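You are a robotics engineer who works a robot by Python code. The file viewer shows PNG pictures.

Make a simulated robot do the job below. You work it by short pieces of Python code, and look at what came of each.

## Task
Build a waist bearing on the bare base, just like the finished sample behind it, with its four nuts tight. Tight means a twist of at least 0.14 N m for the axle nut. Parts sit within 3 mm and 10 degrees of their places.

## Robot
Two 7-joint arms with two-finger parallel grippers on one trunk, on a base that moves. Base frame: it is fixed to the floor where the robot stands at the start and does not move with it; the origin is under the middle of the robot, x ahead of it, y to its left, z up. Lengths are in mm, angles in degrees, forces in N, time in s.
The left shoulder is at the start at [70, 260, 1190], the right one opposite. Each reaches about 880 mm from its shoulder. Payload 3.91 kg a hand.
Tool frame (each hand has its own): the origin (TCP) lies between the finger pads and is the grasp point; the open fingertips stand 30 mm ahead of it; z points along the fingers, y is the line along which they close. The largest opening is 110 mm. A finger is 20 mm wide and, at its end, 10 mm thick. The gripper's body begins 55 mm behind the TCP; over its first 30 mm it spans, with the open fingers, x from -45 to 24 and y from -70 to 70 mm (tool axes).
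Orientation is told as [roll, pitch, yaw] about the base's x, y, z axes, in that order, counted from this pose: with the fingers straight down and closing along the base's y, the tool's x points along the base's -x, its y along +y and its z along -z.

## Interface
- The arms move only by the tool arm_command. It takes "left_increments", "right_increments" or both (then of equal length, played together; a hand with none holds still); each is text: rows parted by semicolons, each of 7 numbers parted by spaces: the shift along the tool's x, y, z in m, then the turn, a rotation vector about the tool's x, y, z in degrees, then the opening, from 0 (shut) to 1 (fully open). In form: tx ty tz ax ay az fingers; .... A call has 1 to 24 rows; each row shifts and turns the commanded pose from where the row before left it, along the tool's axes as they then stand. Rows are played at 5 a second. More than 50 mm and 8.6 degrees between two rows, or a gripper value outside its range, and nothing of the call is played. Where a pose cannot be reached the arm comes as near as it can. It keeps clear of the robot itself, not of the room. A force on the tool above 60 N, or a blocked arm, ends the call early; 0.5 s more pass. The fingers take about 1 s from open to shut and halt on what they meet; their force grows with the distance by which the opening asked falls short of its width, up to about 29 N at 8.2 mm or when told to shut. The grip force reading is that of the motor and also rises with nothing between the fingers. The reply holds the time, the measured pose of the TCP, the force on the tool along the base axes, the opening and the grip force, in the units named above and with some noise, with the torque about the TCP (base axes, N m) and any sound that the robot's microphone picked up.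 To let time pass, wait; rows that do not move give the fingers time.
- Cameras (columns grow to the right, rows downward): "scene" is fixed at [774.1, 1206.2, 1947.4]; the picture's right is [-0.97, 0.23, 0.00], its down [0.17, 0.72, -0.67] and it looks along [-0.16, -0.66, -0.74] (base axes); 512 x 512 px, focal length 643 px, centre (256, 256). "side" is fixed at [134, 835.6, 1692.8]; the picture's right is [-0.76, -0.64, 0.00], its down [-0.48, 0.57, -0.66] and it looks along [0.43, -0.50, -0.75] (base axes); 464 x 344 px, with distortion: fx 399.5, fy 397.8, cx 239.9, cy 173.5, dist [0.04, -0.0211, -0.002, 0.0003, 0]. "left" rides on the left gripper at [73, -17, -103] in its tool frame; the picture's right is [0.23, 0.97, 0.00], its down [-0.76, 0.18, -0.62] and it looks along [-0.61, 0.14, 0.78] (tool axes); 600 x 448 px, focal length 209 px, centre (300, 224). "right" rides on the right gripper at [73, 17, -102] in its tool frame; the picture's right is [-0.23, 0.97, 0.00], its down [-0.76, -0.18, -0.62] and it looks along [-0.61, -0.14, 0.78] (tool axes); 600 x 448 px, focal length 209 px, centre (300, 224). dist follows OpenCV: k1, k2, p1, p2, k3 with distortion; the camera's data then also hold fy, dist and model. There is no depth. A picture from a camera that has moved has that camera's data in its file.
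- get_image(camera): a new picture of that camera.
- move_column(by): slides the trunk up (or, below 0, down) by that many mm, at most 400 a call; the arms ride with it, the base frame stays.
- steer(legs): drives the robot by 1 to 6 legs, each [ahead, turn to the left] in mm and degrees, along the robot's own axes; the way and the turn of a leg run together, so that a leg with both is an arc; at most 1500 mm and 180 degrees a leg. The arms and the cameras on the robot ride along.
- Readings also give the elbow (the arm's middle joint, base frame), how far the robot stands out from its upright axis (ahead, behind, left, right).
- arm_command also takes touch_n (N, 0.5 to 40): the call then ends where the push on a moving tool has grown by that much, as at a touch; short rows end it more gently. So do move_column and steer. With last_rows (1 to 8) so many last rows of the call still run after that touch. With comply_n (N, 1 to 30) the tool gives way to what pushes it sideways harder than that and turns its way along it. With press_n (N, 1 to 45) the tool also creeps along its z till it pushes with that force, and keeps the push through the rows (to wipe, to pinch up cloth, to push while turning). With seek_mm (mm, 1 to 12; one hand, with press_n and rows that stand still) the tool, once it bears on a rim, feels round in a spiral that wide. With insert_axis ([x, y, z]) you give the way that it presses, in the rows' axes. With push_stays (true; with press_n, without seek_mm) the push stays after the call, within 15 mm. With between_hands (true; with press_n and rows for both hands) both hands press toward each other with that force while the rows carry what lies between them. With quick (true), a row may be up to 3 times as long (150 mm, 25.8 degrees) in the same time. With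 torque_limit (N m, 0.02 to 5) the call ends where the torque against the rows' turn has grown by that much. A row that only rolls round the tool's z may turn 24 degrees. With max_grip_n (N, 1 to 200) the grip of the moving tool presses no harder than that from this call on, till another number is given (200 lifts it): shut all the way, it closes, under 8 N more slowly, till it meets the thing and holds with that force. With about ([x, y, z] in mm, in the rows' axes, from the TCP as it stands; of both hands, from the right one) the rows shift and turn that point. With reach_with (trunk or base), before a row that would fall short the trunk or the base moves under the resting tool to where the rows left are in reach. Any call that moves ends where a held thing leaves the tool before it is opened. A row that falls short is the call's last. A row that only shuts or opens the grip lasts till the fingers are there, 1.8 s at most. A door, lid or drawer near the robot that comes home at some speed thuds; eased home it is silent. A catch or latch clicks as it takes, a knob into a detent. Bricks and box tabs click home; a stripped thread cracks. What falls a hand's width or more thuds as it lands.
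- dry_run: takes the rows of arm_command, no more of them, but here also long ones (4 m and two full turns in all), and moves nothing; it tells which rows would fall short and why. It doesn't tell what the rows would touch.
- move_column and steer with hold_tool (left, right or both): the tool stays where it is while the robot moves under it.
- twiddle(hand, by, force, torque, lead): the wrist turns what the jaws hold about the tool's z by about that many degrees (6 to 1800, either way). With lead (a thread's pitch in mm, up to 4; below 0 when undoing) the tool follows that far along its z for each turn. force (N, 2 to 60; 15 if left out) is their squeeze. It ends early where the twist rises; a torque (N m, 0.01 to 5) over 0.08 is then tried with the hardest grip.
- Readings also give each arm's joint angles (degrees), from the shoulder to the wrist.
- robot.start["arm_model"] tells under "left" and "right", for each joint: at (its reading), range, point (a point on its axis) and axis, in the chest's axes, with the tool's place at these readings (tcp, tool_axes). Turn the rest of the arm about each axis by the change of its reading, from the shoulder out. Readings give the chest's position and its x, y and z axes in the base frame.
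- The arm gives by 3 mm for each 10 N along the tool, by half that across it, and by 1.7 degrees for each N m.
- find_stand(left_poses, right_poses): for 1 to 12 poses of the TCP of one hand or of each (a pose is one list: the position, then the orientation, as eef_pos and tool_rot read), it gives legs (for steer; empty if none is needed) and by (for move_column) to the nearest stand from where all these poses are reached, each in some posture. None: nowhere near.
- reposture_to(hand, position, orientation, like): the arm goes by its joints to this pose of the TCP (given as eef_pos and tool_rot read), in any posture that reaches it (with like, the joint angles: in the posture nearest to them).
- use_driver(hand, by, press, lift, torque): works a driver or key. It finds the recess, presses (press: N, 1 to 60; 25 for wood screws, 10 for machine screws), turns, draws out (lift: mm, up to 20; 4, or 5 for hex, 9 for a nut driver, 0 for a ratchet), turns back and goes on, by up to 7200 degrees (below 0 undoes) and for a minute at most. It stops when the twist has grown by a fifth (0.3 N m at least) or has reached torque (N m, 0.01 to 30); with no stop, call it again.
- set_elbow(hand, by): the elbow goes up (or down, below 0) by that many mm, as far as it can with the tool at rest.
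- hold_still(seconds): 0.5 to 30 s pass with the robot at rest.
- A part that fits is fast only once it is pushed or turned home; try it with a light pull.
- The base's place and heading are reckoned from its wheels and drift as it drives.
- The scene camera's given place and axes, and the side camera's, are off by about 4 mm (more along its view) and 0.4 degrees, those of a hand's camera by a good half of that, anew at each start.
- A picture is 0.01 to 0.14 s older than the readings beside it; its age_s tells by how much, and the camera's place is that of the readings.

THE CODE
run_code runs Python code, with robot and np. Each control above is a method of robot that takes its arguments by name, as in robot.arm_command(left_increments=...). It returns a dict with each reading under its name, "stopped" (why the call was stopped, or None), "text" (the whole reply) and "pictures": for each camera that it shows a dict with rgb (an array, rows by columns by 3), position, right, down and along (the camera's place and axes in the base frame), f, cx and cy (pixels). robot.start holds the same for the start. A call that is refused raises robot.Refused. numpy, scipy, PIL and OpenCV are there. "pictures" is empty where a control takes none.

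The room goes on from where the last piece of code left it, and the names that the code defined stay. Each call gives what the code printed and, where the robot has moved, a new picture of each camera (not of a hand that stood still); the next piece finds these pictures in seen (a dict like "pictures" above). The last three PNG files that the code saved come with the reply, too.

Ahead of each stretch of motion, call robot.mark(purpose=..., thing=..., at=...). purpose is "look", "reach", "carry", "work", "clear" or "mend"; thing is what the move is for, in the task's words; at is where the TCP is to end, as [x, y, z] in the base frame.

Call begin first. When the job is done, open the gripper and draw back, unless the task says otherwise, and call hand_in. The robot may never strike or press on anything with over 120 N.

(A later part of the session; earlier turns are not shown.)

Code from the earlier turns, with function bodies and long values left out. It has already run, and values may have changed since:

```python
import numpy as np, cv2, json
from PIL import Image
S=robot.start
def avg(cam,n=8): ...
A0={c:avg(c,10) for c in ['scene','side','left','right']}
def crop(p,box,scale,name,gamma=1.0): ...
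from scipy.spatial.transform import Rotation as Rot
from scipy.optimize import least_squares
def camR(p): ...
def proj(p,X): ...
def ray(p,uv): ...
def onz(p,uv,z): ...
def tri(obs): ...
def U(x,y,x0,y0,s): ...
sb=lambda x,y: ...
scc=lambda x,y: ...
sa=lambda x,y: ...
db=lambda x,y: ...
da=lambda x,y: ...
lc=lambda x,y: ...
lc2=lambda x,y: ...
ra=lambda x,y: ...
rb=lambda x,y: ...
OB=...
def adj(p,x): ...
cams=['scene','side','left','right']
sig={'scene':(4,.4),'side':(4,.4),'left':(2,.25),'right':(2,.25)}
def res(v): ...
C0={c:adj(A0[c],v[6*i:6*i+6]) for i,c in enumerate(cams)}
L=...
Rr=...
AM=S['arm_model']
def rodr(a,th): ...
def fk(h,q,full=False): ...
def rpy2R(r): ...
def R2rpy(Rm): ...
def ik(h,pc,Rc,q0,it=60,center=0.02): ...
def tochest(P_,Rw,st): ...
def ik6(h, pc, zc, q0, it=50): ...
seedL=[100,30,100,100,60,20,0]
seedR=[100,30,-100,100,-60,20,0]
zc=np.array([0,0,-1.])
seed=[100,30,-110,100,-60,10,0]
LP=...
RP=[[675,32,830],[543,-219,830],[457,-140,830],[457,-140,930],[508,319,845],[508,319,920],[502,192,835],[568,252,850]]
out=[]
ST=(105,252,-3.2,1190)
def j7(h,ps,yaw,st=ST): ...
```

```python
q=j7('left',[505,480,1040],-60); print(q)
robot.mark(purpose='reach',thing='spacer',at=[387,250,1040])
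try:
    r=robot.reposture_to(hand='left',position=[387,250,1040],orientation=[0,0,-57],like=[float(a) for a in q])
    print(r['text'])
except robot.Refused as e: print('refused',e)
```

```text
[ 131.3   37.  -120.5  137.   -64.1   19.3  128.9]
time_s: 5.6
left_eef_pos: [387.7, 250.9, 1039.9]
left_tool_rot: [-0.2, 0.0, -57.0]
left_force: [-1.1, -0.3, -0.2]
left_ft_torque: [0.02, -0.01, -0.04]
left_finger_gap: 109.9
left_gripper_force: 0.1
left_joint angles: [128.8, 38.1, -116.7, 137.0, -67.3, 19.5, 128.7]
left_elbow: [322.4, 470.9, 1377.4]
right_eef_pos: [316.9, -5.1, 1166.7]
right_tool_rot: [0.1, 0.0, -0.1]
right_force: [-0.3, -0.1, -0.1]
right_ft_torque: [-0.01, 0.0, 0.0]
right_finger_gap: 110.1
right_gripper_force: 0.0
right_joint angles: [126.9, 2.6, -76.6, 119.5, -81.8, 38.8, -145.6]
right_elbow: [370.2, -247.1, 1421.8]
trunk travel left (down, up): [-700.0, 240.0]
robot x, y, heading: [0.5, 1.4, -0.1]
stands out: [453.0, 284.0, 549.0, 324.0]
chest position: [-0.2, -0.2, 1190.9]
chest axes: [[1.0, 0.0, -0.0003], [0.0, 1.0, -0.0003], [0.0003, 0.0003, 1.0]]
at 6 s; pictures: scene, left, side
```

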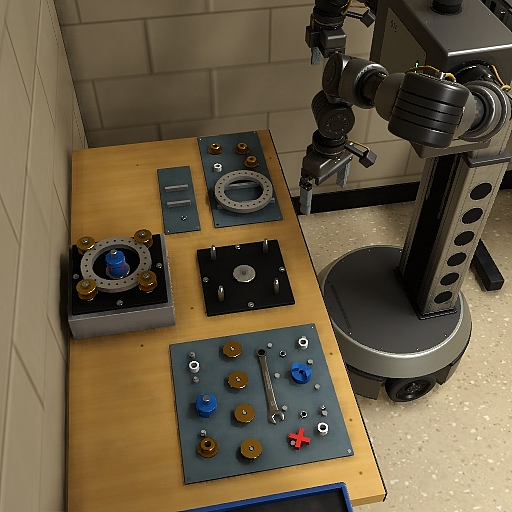

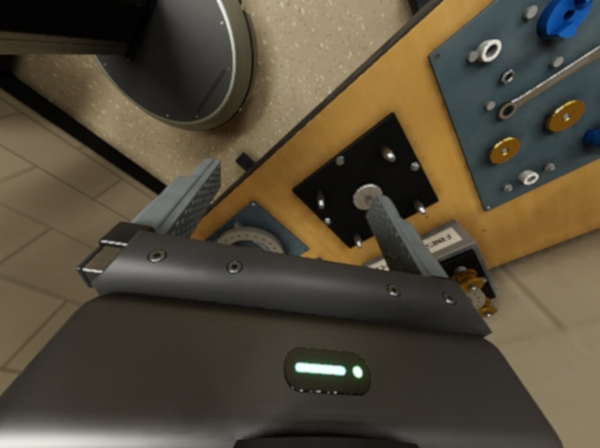

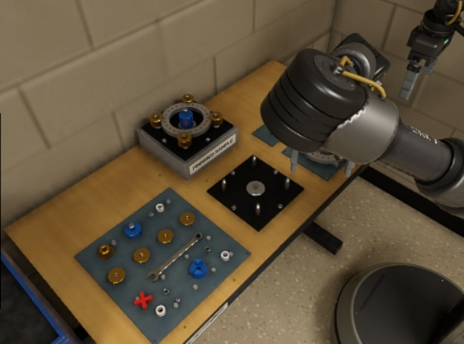

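```python
A1={c:avg(c,6) for c in ['side','left']}
crop(A1['left'],(285,100,510,325),5,'a.png',0.7)
crop(A1['side'],(135,90,310,235),6.5,'b.png',0.7)
robot.mark(purpose='reach',thing='spacer',at=[505,480,1040])
r=robot.steer(legs=[[0,67.4],[272,0],[0,-70.5]])
print(r['text'])
```

```text
time_s: 13.7
left_eef_pos: [508.1, 465.1, 1039.2]
left_tool_rot: [-0.1, 0.0, -61.9]
left_force: [-0.7, -0.6, 0.5]
left_ft_torque: [0.01, 0.01, -0.01]
left_finger_gap: 109.9
left_gripper_force: 0.0
left_joint angles: [128.7, 38.1, -116.6, 137.0, -67.4, 19.5, 128.7]
left_elbow: [464.9, 690.4, 1376.9]
right_eef_pos: [416.8, 217.0, 1167.9]
right_tool_rot: [-0.1, 0.0, -4.8]
right_force: [0.2, 0.2, 0.3]
right_ft_torque: [0.0, 0.01, 0.0]
right_finger_gap: 110.1
right_gripper_force: 0.1
right_joint angles: [126.8, 2.7, -76.5, 119.6, -81.8, 38.8, -145.6]
right_elbow: [449.5, -29.0, 1419.0]
trunk travel left (down, up): [-701.0, 239.0]
robot x, y, heading: [101.0, 248.3, -4.9]
stands out: [453.0, 284.0, 549.0, 324.0]
chest position: [102.4, 249.2, 1191.1]
chest axes: [[0.9964, -0.0845, -0.0001], [0.0845, 0.9964, -0.0002], [0.0002, 0.0002, 1.0]]
at 14 s; pictures: scene, right, left, side, a.png, b.png
```

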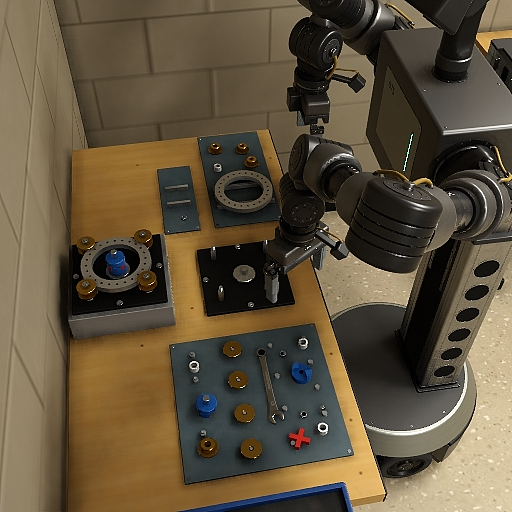

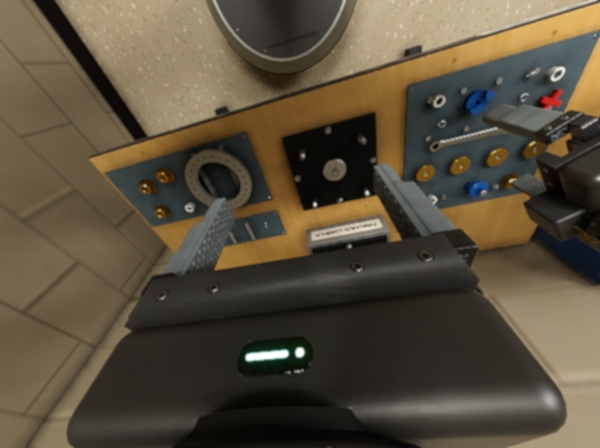

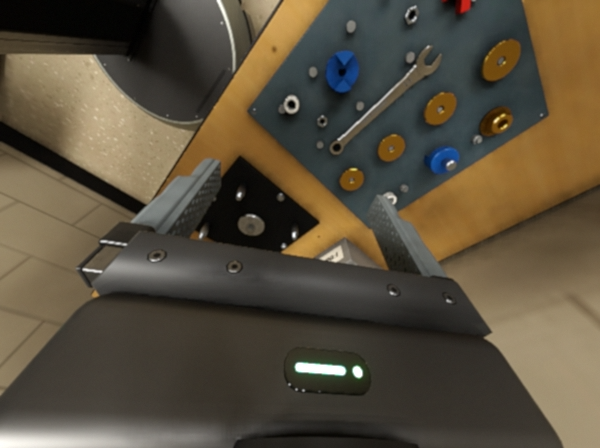

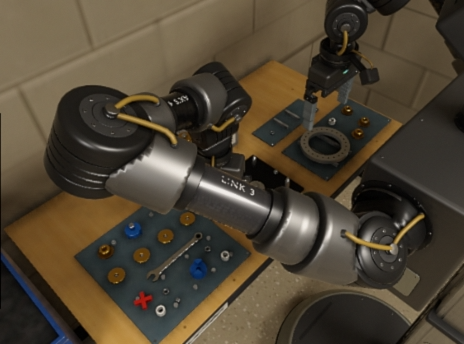

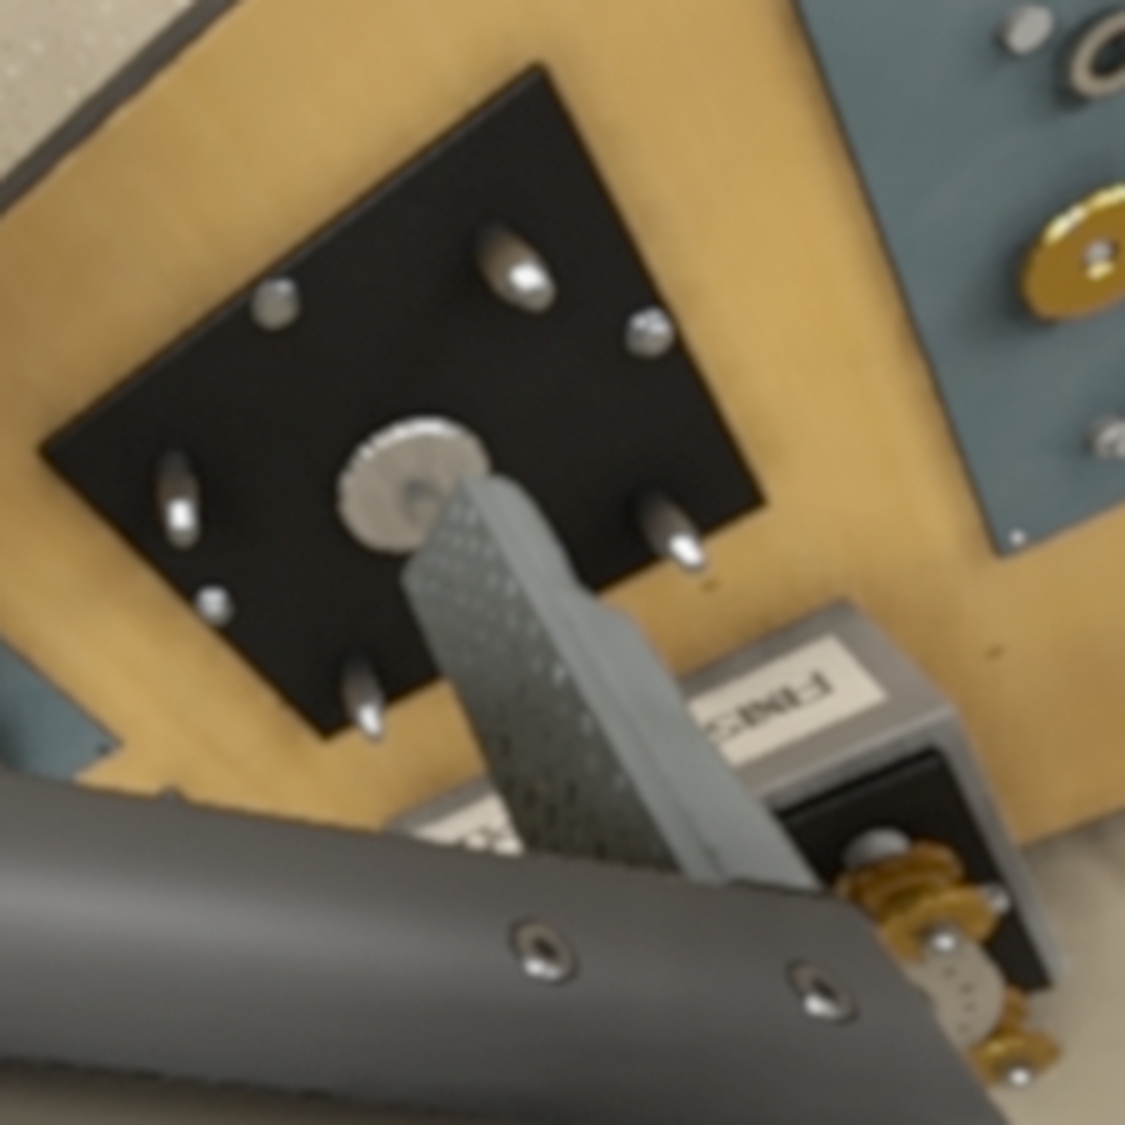

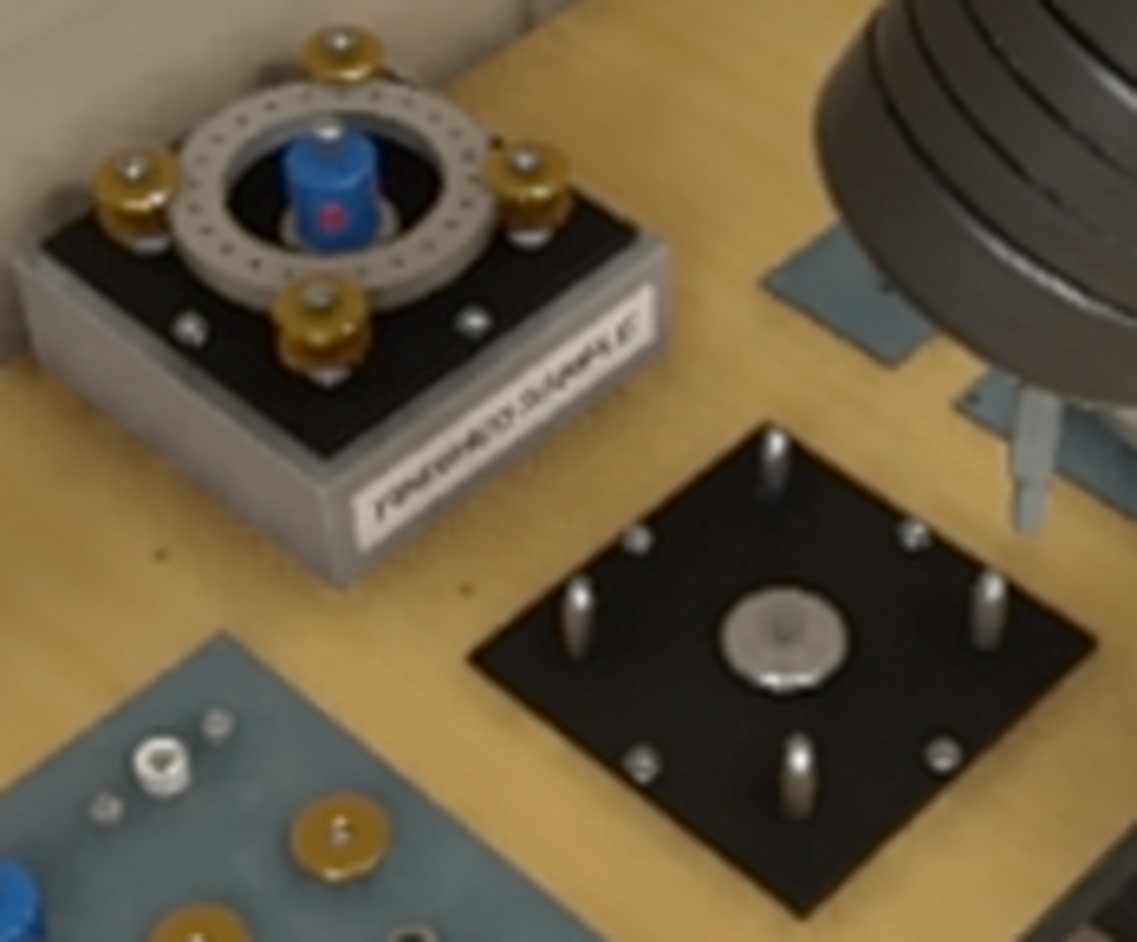

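```python
def avg(cam,n=6):
    acc=0; pos=0; Rm=0
    for i in range(n):
        r=robot.get_image(camera=cam); p=r['pictures'][cam]
        acc=acc+p['rgb'].astype(float); pos=pos+np.array(p['position']); Rm=Rm+camR(p)
    q=dict(p); q['f32']=acc/n; q['rgb']=np.clip(acc/n+0.5,0,255).astype(np.uint8); q['position']=pos/n
    u,_,vt=np.linalg.svd(Rm); Rm=u@vt; q['right'],q['down'],q['along']=Rm; q['cam']=cam
    return q
r=robot.get_image(camera='left'); print(r.keys()); print(r['text'])
for i in range(4):
    p=robot.get_image(camera='left')['pictures']['left']; print(p['position'],np.round(p['along']*1000,1))
A2={c:avg(c,8) for c in ['left','right','scene']}
crop(A2['left'],(240,0,440,200),5.5,'a.png',0.8)
crop(A2['left'],(370,0,560,220),5,'b.png',0.8)
crop(A2['right'],(270,100,400,230),8,'c.png',0.7)
```

```text
dict_keys(['stopped', 'text', 'taken', 'pictures'])
taken
[ 459.4  522.4 1142.8] [ 409.8 -468.8 -782.5]
[ 459.4  522.4 1142.8] [ 409.8 -468.8 -782.5]
[ 459.4  522.4 1142.8] [ 409.8 -468.8 -782.5]
[ 459.4  522.4 1142.8] [ 409.8 -468.8 -782.5]
at 14 s; pictures: a.png, b.png, c.png
```

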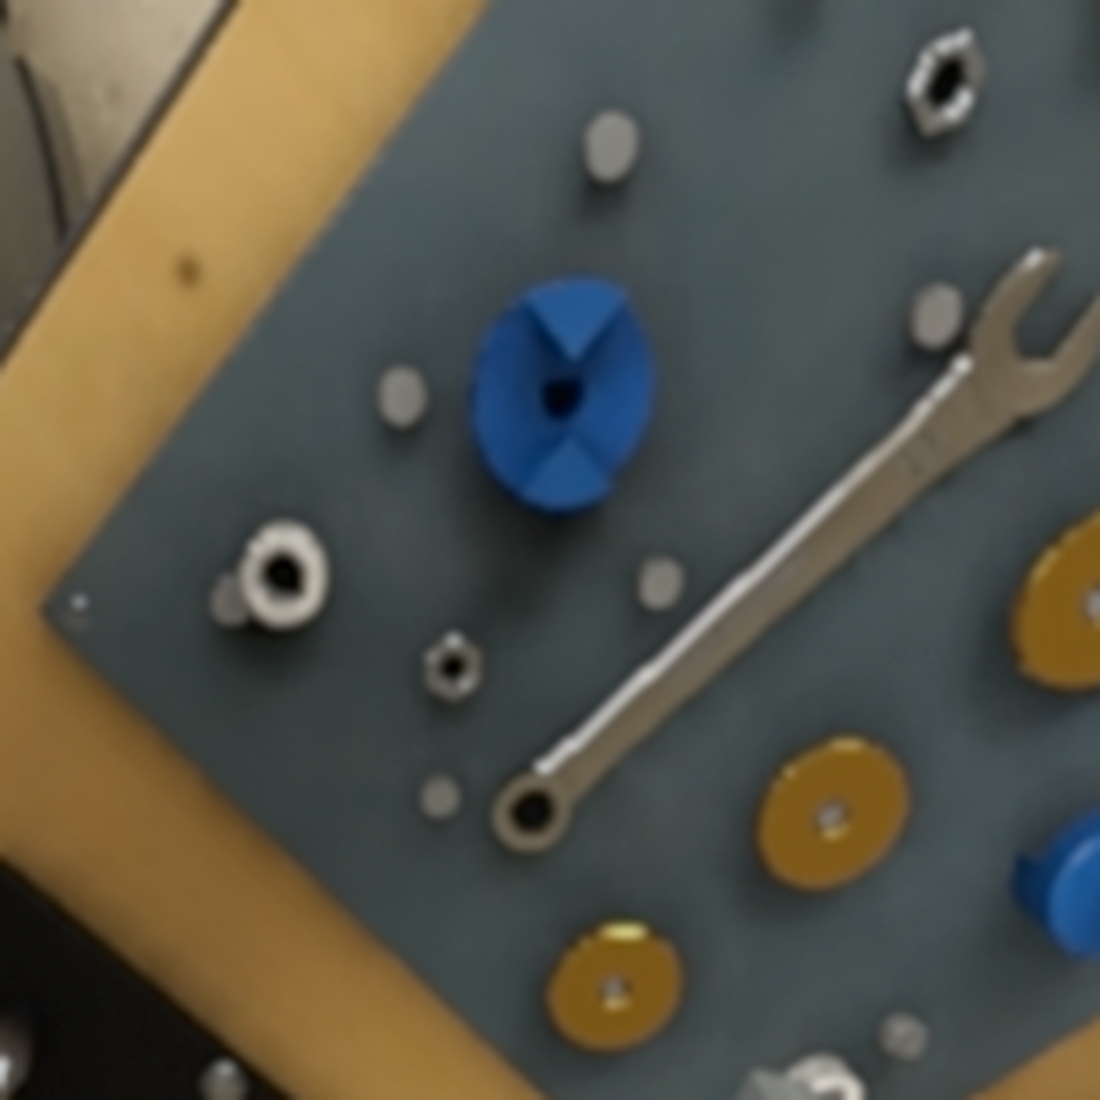

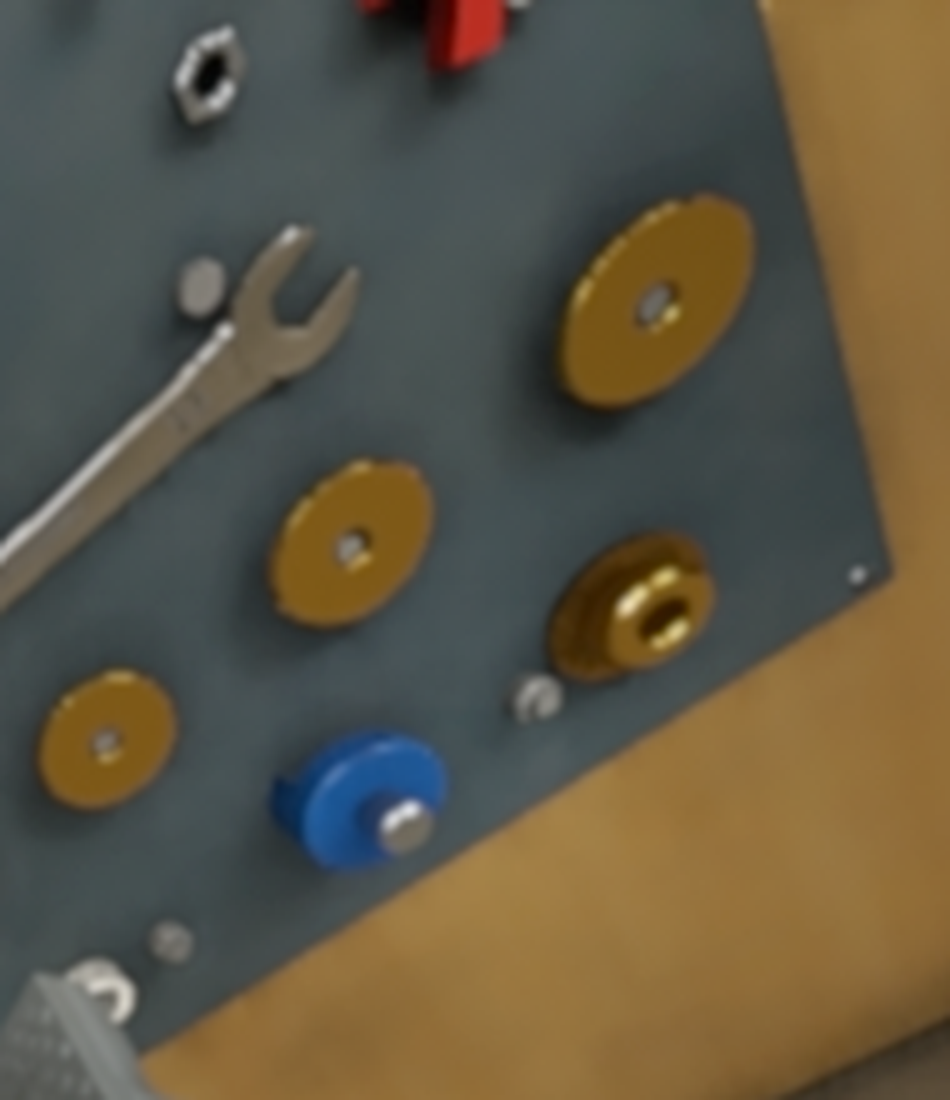

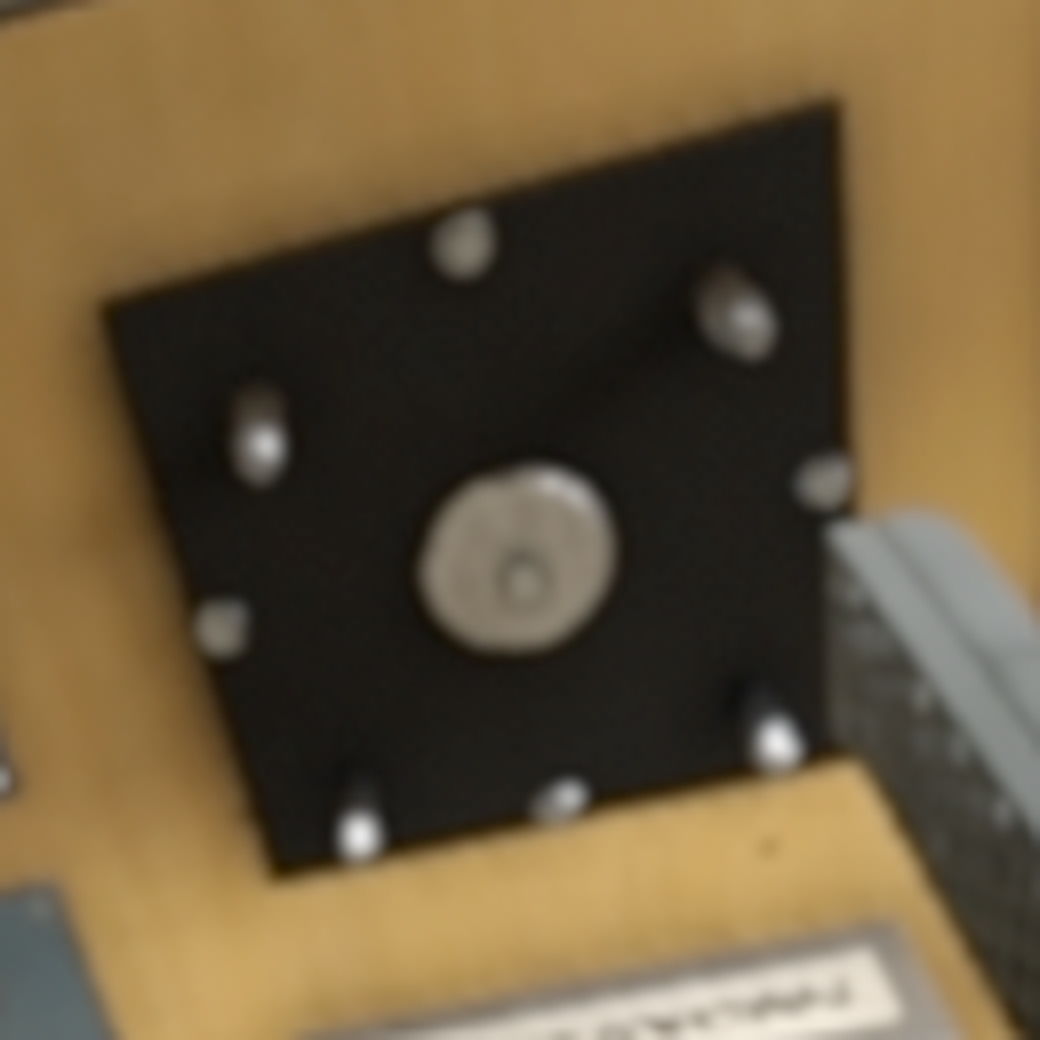

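```python
crop(A2['right'],(95,125,295,255),5.5,'a.png',0.8)
crop(A2['right'],(395,50,585,215),6,'b.png',0.8)
crop(A2['left'],(120,145,330,265),5.5,'c.png',0.7)
```

```text
at 14 s; pictures: a.png, b.png, c.png
```

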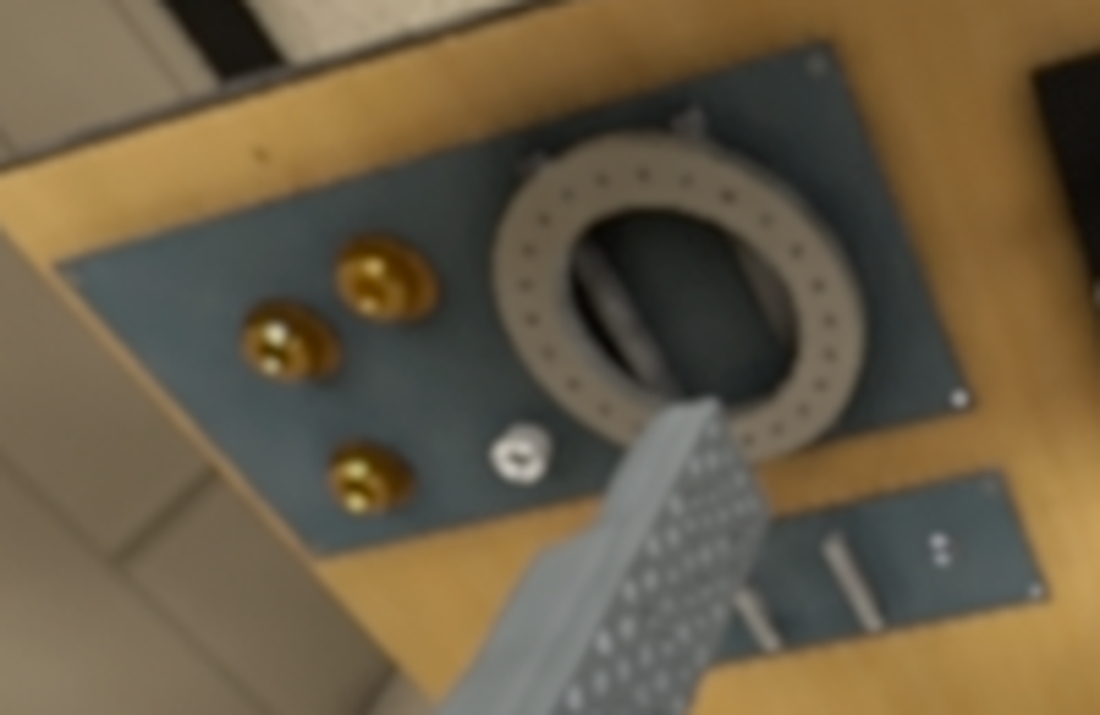

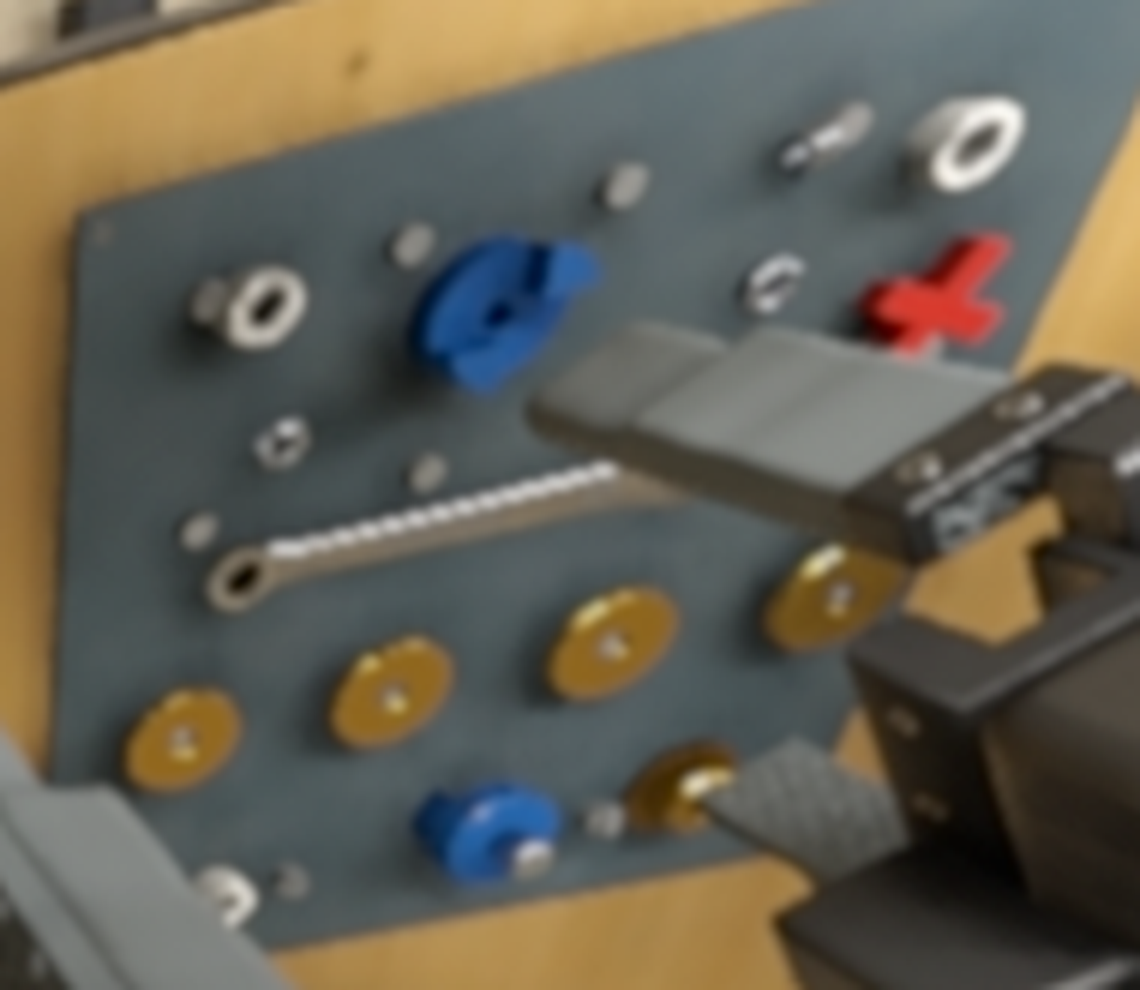

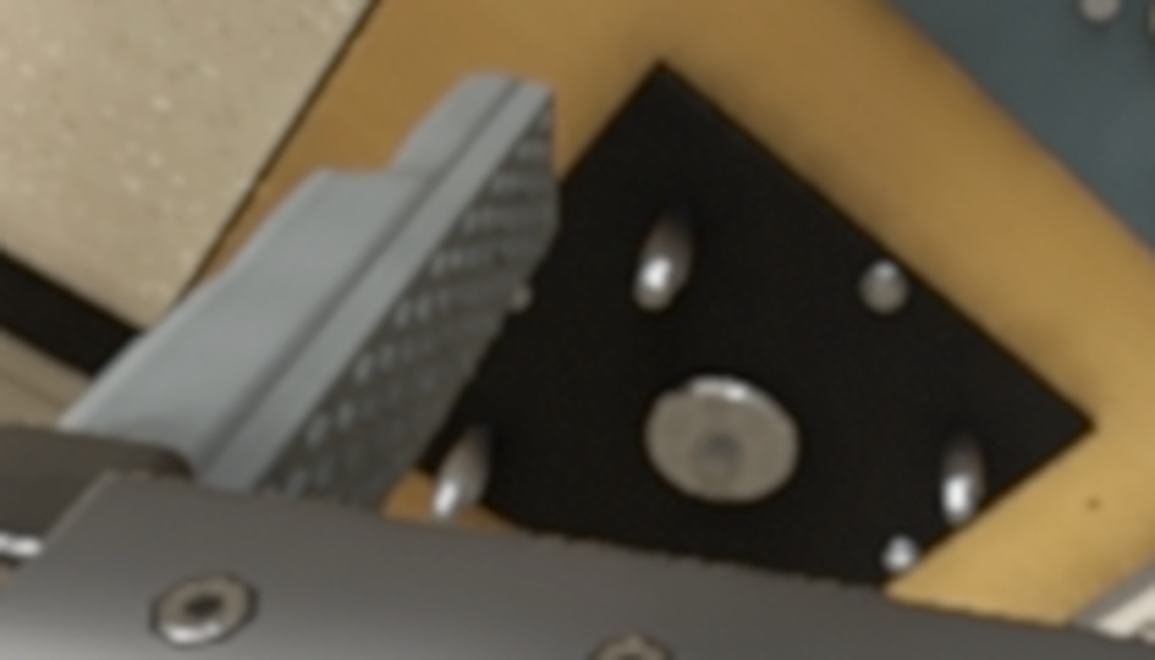

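```python
V={'scene':(A0['scene'],'scene',1),'side':(A0['side'],'side',1),'left':(A0['left'],'left',1),'right':(A0['right'],'right',1),
   'L1':(A1['left'],'left',1),'L2':(A2['left'],'left',0),'R2':(A2['right'],'right',0)}
def add(view,f,d):
    for k,uv in d.items(): OB.setdefault(k,[]); OB[k]=[o for o in OB[k] if o[0]!=view]+[(view,f(*uv))]
add('L1',lambda x,y:U(x,y,285,100,5),{'base_nl':(540,62),'base_nr':(39,449),'scr_n':(275,302),'scr_l':(650,333),'scr_r':(213,606),'disc':(414,485),'peg1':(1027,29),'up1':(1099,256),'matL_far_r':(1003,557),'st_nl':(535,292),'st_nr':(183,534),'st_fl':(694,559),'st_fr':(374,731),'S_nl':(945,941),'S_fl':(1020,1076)})
add('side',lambda x,y:U(x,y,135,90,6.5),{'disc':(784,636),'scr_n':(942,755),'scr_r':(914,535),'scr_f':(638,539),'st_nl':(798,741),'st_nr':(992,577),'st_fl':(579,582),'st_fr':(777,432),'base_nl':(804,915),'base_nr':(1099,641)})
add('scene',scc,{'disc':(496,741),'scr_f':(304,772),'st_fr':(341,606)})
add('L2',lambda x,y:U(x,y,240,0,5.5),{'matL_near_r':(42,608),'sp1':(285,574),'nut1':(453,667),'nut2':(946,82),'hubA_hole':(563,397),'peg1':(439,798),'peg2':(661,583),'peg3':(938,316),'peg4':(402,396),'peg5':(611,147),'ringend':(531,812),'up1':(615,989),'up2':(833,817)})
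add('L2',lambda x,y:U(x,y,370,0,5),{'up3':(351,546),'up4':(657,303),'lo1':(664,622),'hubB_shaft':(406,829),'matL_far_l':(893,579),'peg8':(172,943),'peg9':(538,698)})
add('L2',lambda x,y:U(x,y,120,145,5.5),{'base_nl':(661,61),'scr_l':(884,288),'disc':(722,440),'scr_f':(900,554),'st_nl':(652,294),'st_nr':(447,509),'st_fl':(959,512)})
add('R2',lambda x,y:U(x,y,270,100,8),{'base_nl':(838,97),'base_nr':(102,305),'scr_n':(464,245),'scr_l':(824,484),'scr_r':(222,628),'scr_f':(560,802),'disc':(518,559),'st_nl':(754,338),'st_nr':(260,467),'st_fl':(783,757),'st_fr':(358,848)})
add('R2',lambda x,y:U(x,y,95,125,5.5),{'matR_nl':(829,41),'matR_fl':(976,408),'matR_nr':(54,264),'matS_nl':(1001,469),'matS_fl':(1051,601),'nut3':(939,549),'sp4':(516,458),'lo2':(370,287),'lo3':(272,350),'lo4':(354,487)})
add('R2',lambda x,y:U(x,y,395,50,6),{'matL_near_r':(78,214),'sp1':(267,308),'sp2':(976,144),'nut1':(283,443),'nut2':(774,283),'hubA_hole':(499,315),'peg1':(199,532),'peg2':(428,472),'peg4':(412,246),'peg5':(625,186),'peg6':(853,123),'ringend':(242,579),'up1':(184,740),'up2':(392,695),'up3':(612,645),'up4':(840,594),'hubB_shaft':(533,859),'peg8':(291,881),'peg9':(605,819)})
def adjc(p,x):  # correction in the camera's own axes
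    Rc=camR(p); return adj(p,np.r_[Rc.T@x[:3],Rc.T@x[3:6]])
def drift(p,d):
    Rz=rodr([0,0,1],np.radians(d[2])); c=np.array([570,250,0.]); q=dict(p)
    q['position']=Rz@(np.array(p['position'])-c)+c+[d[0],d[1],0]
    for k in ['right','down','along']: q[k]=Rz@np.array(p[k])
    return q
CAL={c:np.zeros(6) for c in cams}; DR=np.zeros(3); VC={}; W={}
LOWW={'st_nl','st_nr','st_fl','st_fr','lo1','lo2','lo3','lo4','odd'}
def viewcam(n):
    p,c,pre=V[n]; q=adjc(p,CAL[c]+VC.get(n,np.zeros(6)))
    return drift(q,DR) if pre else q
EXTRA=[]
def BA(verbose=True):
    global DR
    from scipy.sparse import lil_matrix
    ks=[k for k in OB if len(OB[k])>=2]; hv=[n for n in V if V[n][1] in('left','right')]
    Xi=np.array([W[k] if k in W else tri([(viewcam(c),uv) for c,uv in OB[k]])[0] for k in ks])
    byv={n:[(j,uv,(1.0 if k in LOWW else 0.3)) for j,k in enumerate(ks) for c,uv in OB[k] if c==n] for n in V}
    byv={n:(np.array([a[0] for a in b],int),np.array([a[1] for a in b]),np.array([a[2] for a in b])) for n,b in byv.items() if b}
    n0=27+6*len(hv)
    def unpack(v):
        global DR
        for i,c in enumerate(cams): CAL[c]=v[6*i:6*i+6]
        DR=v[24:27]
        for i,n in enumerate(hv): VC[n]=v[27+6*i:33+6*i]
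        return v[n0:].reshape(-1,3)
    def res(v):
        X=unpack(v); r=[]
        for c in cams: r+=[CAL[c][:3]/sig[c][0],CAL[c][3:]/sig[c][1]]
        r.append(DR/[20,20,3])
        for n in hv: r+=[VC[n][:3]/0.3,VC[n][3:]/0.06]
        for n,(j,uv,s) in byv.items(): r.append(((proj(viewcam(n),X[j])-uv)/s[:,None]).ravel())
        D=dict(zip(ks,X))
        for f in EXTRA: r.append(np.atleast_1d(f(D)))
        return np.concatenate(r)
    v0=np.r_[np.concatenate([CAL[c] for c in cams]),DR,np.concatenate([VC.get(n,np.zeros(6)) for n in hv]),Xi.ravel()]
    so=least_squares(res,v0,loss='soft_l1',max_nfev=25); X=unpack(so.x)
    for k,x in zip(ks,X): W[k]=x.copy()
    with np.printoptions(precision=2):
        print({c:CAL[c] for c in cams},DR)
        for n in hv: print(n,VC[n])
    if verbose:
      for k in ks: print(k,W[k],np.round(max(np.abs(proj(viewcam(c),W[k])[0]-uv).max() for c,uv in OB[k]),1),len(OB[k]))
BA()
```

```text
{'scene': array([ 0.99,  1.38, -5.41, -0.22,  0.07,  0.1 ]), 'side': array([-3.51,  1.11, -1.05,  0.25,  0.03,  0.26]), 'left': array([ 0.59,  2.36,  4.27, -0.18,  0.31, -0.18]), 'right': array([-2.48, -0.03, -4.51,  0.  ,  0.09, -0.02])} [-3.64 -0.21 -0.01]
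left [-2.09 -0.1  -0.15  0.05 -0.04 -0.05]
right [ 0.28 -0.05 -0.07  0.02  0.07  0.  ]
L1 [ 0.15  0.14 -0.1  -0.02  0.04  0.08]
L2 [ 0.21  0.01  0.55 -0.03  0.01 -0.02]
R2 [-0.39  0.04  0.02 -0.02 -0.06 -0.  ]
matL_near_r [447.  421.6 796.3] 0.5 6
matL_far_r [767.  403.4 798.9] 0.4 4
matL_far_l [784.  713.5 798.8] 0.4 5
matL_near_l [464.5 731.1 796.6] 0.3 2
up1 [639.8 454.9 813.4] 0.4 7
up2 [644.1 530.6 813.1] 0.2 6
up3 [648.  606.6 813. ] 0.2 6
up4 [652.2 681.7 813.2] 0.5 4
sp1 [489.2 473.4 812.6] 0.3 6
sp2 [508.5 671.7 812.5] 0.2 4
sp3 [725.3 475.9 813. ] 0.2 4
sp4 [ 551.8 -139.4  812.2] 0.5 3
nut1 [537.4 485.9 805.8] 0.3 6
nut2 [534.5 632.3 804.9] 0.5 5
nut3 [674.1  29.3 804.2] 0.6 4
ringend [581.2 474.3 808.2] 0.4 6
hubB_shaft [716.1 574.4 843. ] 0.9 6
hubA_hole [513.6 543.8 814. ] 0.5 6
spider [557.6 680.8 809. ] 0.0 2
lo1 [729.8 655.7 818.6] 1.2 5
lo2 [ 454.9 -141.8  816.4] 0.2 3
lo3 [ 467.2 -204.6  816.4] 0.7 3
lo4 [ 541.3 -222.7  816. ] 0.7 3
odd [494.9 629.2 809.4] 0.6 3
peg1 [559.2 459.6 805.7] 0.4 7
peg2 [563.2 535.3 805.9] 0.2 6
peg3 [567.5 610.9 806. ] 0.3 5
peg4 [486.6 519.2 805.2] 0.3 6
peg5 [490.1 579.7 805.3] 0.2 6
peg6 [493.3 640.1 806.2] 0.6 4
peg7 [724.6 445.5 807.9] 0.1 4
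peg8 [727.4 505.9 807.1] 0.3 6
peg9 [734.1 626.6 808.2] 0.3 6
base_nr [462.8 158.9 800.4] 0.6 6
base_nl [474.1 356.7 799.6] 0.5 7
base_fl [672.4 344.8 798.2] 0.7 3
scr_n [477.4 257.2 803.6] 0.3 6
scr_l [573.  342.2 804.4] 0.3 7
scr_r [562.5 161.6 803.9] 0.4 5
st_nl [507.9 318.5 846.5] 1.6 7
st_nr [501.7 191.7 845.5] 0.8 6
st_fl [633.3 311.6 846.4] 1.0 7
matR_nl [428.   87.7 797.2] 0.5 4
matR_fl [603.1  76.7 796.3] 0.1 4
matR_nr [ 406.9 -284.3  796.9] 0.4 3
matS_nl [639.7  75.3 797. ] 0.4 4
matS_fl [729.   68.9 795.4] 0.9 4
matS_nr [ 625.8 -173.7  798. ] 0.0 2
S_nl [788.5 303.4 918.8] 0.2 3
S_fl [915.3 296.  918.8] 0.1 3
S_nr [781.6 178.1 918.8] 0.0 2
S_fr [908.4 169.6 918.5] 0.1 2
S_shaft [847.9 235.8 937.1] 0.2 2
S_scr_n [758.7 241.4 875.9] 0.2 2
S_scr_l [853.8 327.7 877. ] 0.1 2
disc [567.2 252.4 808.4] 0.3 5
st_fr [626.4 185.1 846.3] 0.2 4
scr_f [656.7 247.2 805. ] 0.6 4
at 14 s; pictures: none, as the robot has not moved
```

```python
def pose(r,h): return np.array(r[h+'_eef_pos'],float),rpy2R(r[h+'_tool_rot'])
def camintool(p,ps):
    t,Rt=ps; return Rt.T@(np.array(p['position'])-t),camR(p)@Rt
R2_={'left_eef_pos':[508.1,465.1,1039.2],'left_tool_rot':[-0.1,0,-61.9],'right_eef_pos':[416.8,217.0,1167.9],'right_tool_rot':[-0.1,0,-4.8]}
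R1_={'left_eef_pos':[387.7,250.9,1039.9],'left_tool_rot':[-0.2,0,-57.0]}
with np.printoptions(precision=4):
  for h,p,r in [('left',S['pictures']['left'],S),('left',A0['left'],S),('left',A1['left'],R1_),('left',A2['left'],R2_),('right',S['pictures']['right'],S),('right',A0['right'],S),('right',A2['right'],R2_)]:
    a,b=camintool(p,pose(r,h)); print(h,a,b.ravel())
def toolcam(h,cal=True):
    s=-1 if h=='left' else 1
    p=dict(A2[h]); a,b=camintool(p,pose(R2_,h)); p['position']=a; p['right'],p['down'],p['along']=b
    return adjc(p,CAL[h]) if cal else p
def overlay(p,box,scale,name,polys=(),pts=(),gamma=0.8,ret=False):
    a=(255*(p['rgb']/255.)**gamma).astype(np.uint8)
    im=Image.fromarray(a).crop(box); im=np.array(im.resize((int(im.width*scale),int(im.height*scale)),Image.LANCZOS))
    cols=[(255,0,0),(0,255,0),(0,255,255),(255,0,255),(255,255,0)]
    for i,pl in enumerate(polys):
        c=cols[i%5]
        if isinstance(pl,tuple): pl,c=pl
        q=((np.array(pl)-box[:2])*scale-0.5)*16
        cv2.polylines(im,[q.astype(np.int32)],False,c,1,cv2.LINE_AA,4)
    for q in pts:
        q=((np.array(q)-box[:2])*scale-0.5); cv2.drawMarker(im,tuple(np.round(q).astype(int)),(0,255,0),cv2.MARKER_CROSS,9,1)
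    if ret: return im
    Image.fromarray(im).save(name)
def fing(g,s): return np.array([[10,s*g/2,-30],[10,s*g/2,30],[-10,s*g/2,30],[-10,s*g/2,-30]])
for h,nm in [('left','a.png'),('right','b.png')]:
    pl=[(proj(toolcam(h,c),fing(110,s)),col) for s in(-1,1) for c,col in[(False,(255,0,0)),(True,(0,255,0))]]
    overlay(A2[h],(150,140,450,290),4,nm,pl)
```

```text
left [  73.7068  -16.6717 -101.6715] [ 0.2244  0.9745  0.0009 -0.7608  0.1758 -0.6248 -0.609   0.1394  0.7808]
left [  73.7068  -16.6717 -101.6715] [ 0.2244  0.9745  0.0009 -0.7608  0.1758 -0.6248 -0.609   0.1394  0.7808]
left [  74.4929  -17.2048 -102.7406] [ 0.2253  0.9743 -0.0011 -0.7621  0.1755 -0.6231 -0.6069  0.1413  0.7821]
left [  73.4841  -16.1514 -103.572 ] [ 0.2277  0.9737 -0.0003 -0.7618  0.178  -0.6229 -0.6065  0.1421  0.7823]
right [  71.7301   17.356  -103.7699] [-0.227   0.9739  0.0017 -0.7614 -0.1764 -0.6238 -0.6072 -0.1428  0.7816]
right [  71.7301   17.356  -103.7699] [-0.227   0.9739  0.0017 -0.7614 -0.1764 -0.6238 -0.6072 -0.1428  0.7816]
right [  72.0115   17.2572 -102.1303] [-0.2279  0.9737 -0.0017 -0.7602 -0.179  -0.6245 -0.6084 -0.141   0.781 ]
at 14 s; pictures: a.png, b.png
```

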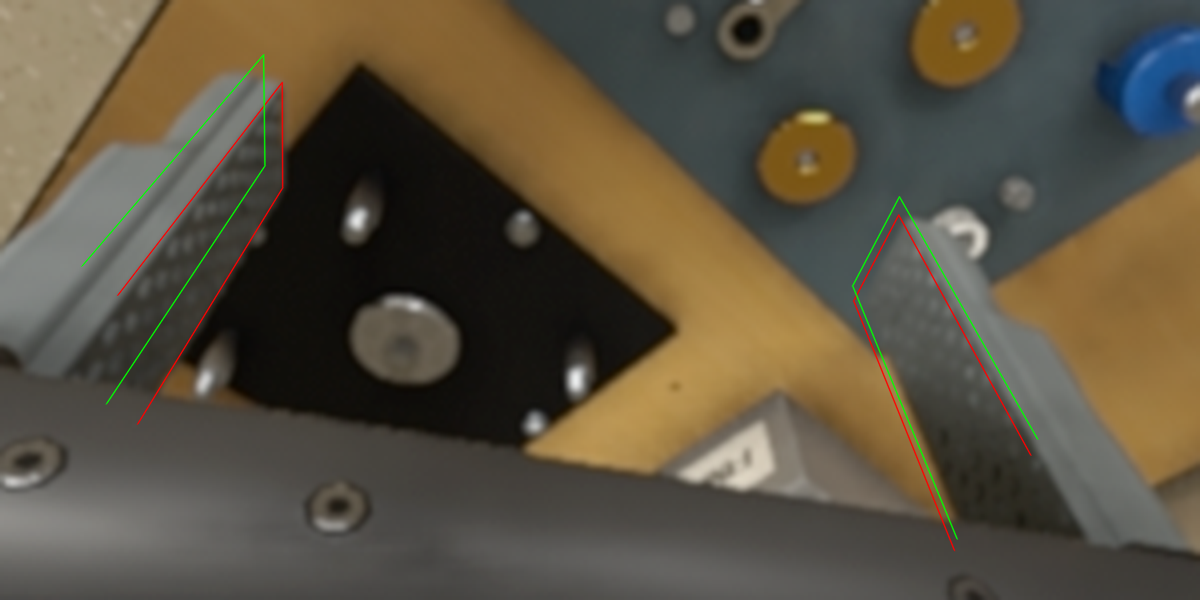

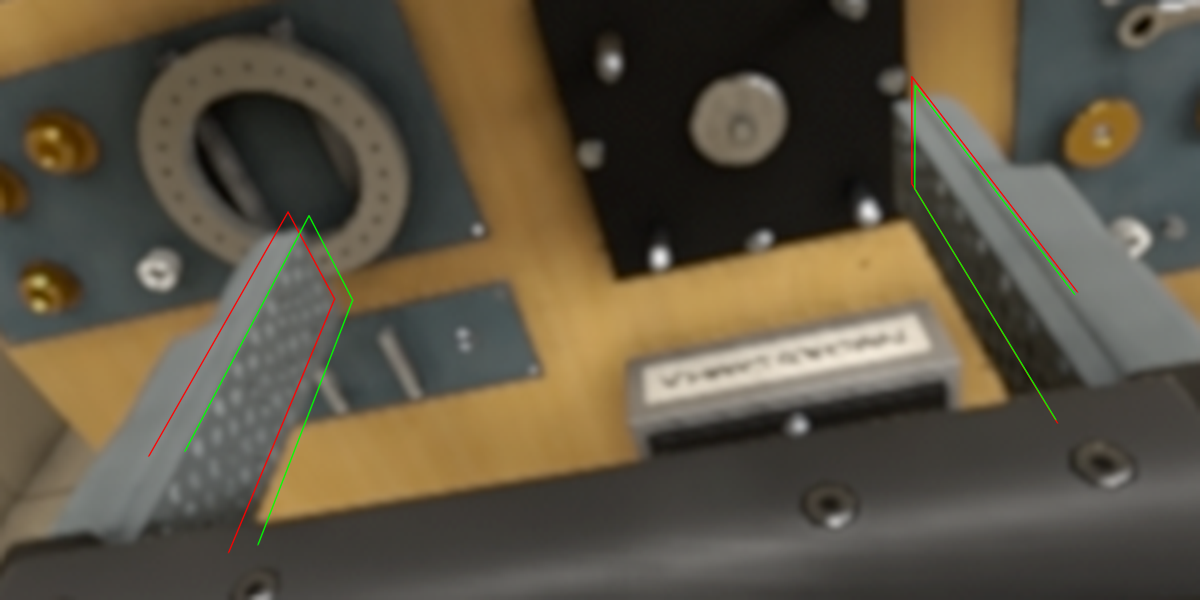

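```python
def grid(p,box,scale,gamma=0.8,step=5):
    im=overlay(p,box,scale,None,gamma=gamma,ret=True)
    for x in range(int(np.ceil(box[0]/step))*step,box[2],step):
        X=int((x-box[0])*scale); im[:8,X]=255
        if x%(2*step)==0: cv2.putText(im,str(x),(X+2,20),0,0.4,(255,255,0),1)
    for y in range(int(np.ceil(box[1]/step))*step,box[3],step):
        Y=int((y-box[1])*scale); im[Y,:8]=255
        if y%(2*step)==0: cv2.putText(im,str(y),(10,Y+4),0,0.4,(255,255,0),1)
    return im
def save(ims,name,cols=None):
    cols=cols or len(ims); rows=[ims[i:i+cols] for i in range(0,len(ims),cols)]
    H=max(i.shape[0] for i in ims); Wd=max(i.shape[1] for i in ims); out=np.zeros((H*len(rows),Wd*cols,3),np.uint8)
    for a,r_ in enumerate(rows):
        for b,i in enumerate(r_): out[a*H:a*H+i.shape[0],b*Wd:b*Wd+i.shape[1]]=i
    Image.fromarray(out).save(name)
save([grid(p,b,10) for p in (A0['left'],A2['left']) for b in [(180,150,240,210),(350,185,410,245)]],'a.png',2)
save([grid(p,b,10) for p in (A0['right'],A2['right']) for b in [(190,185,250,245),(360,150,420,210)]],'b.png',2)
```

```text
at 14 s; pictures: a.png, b.png
```

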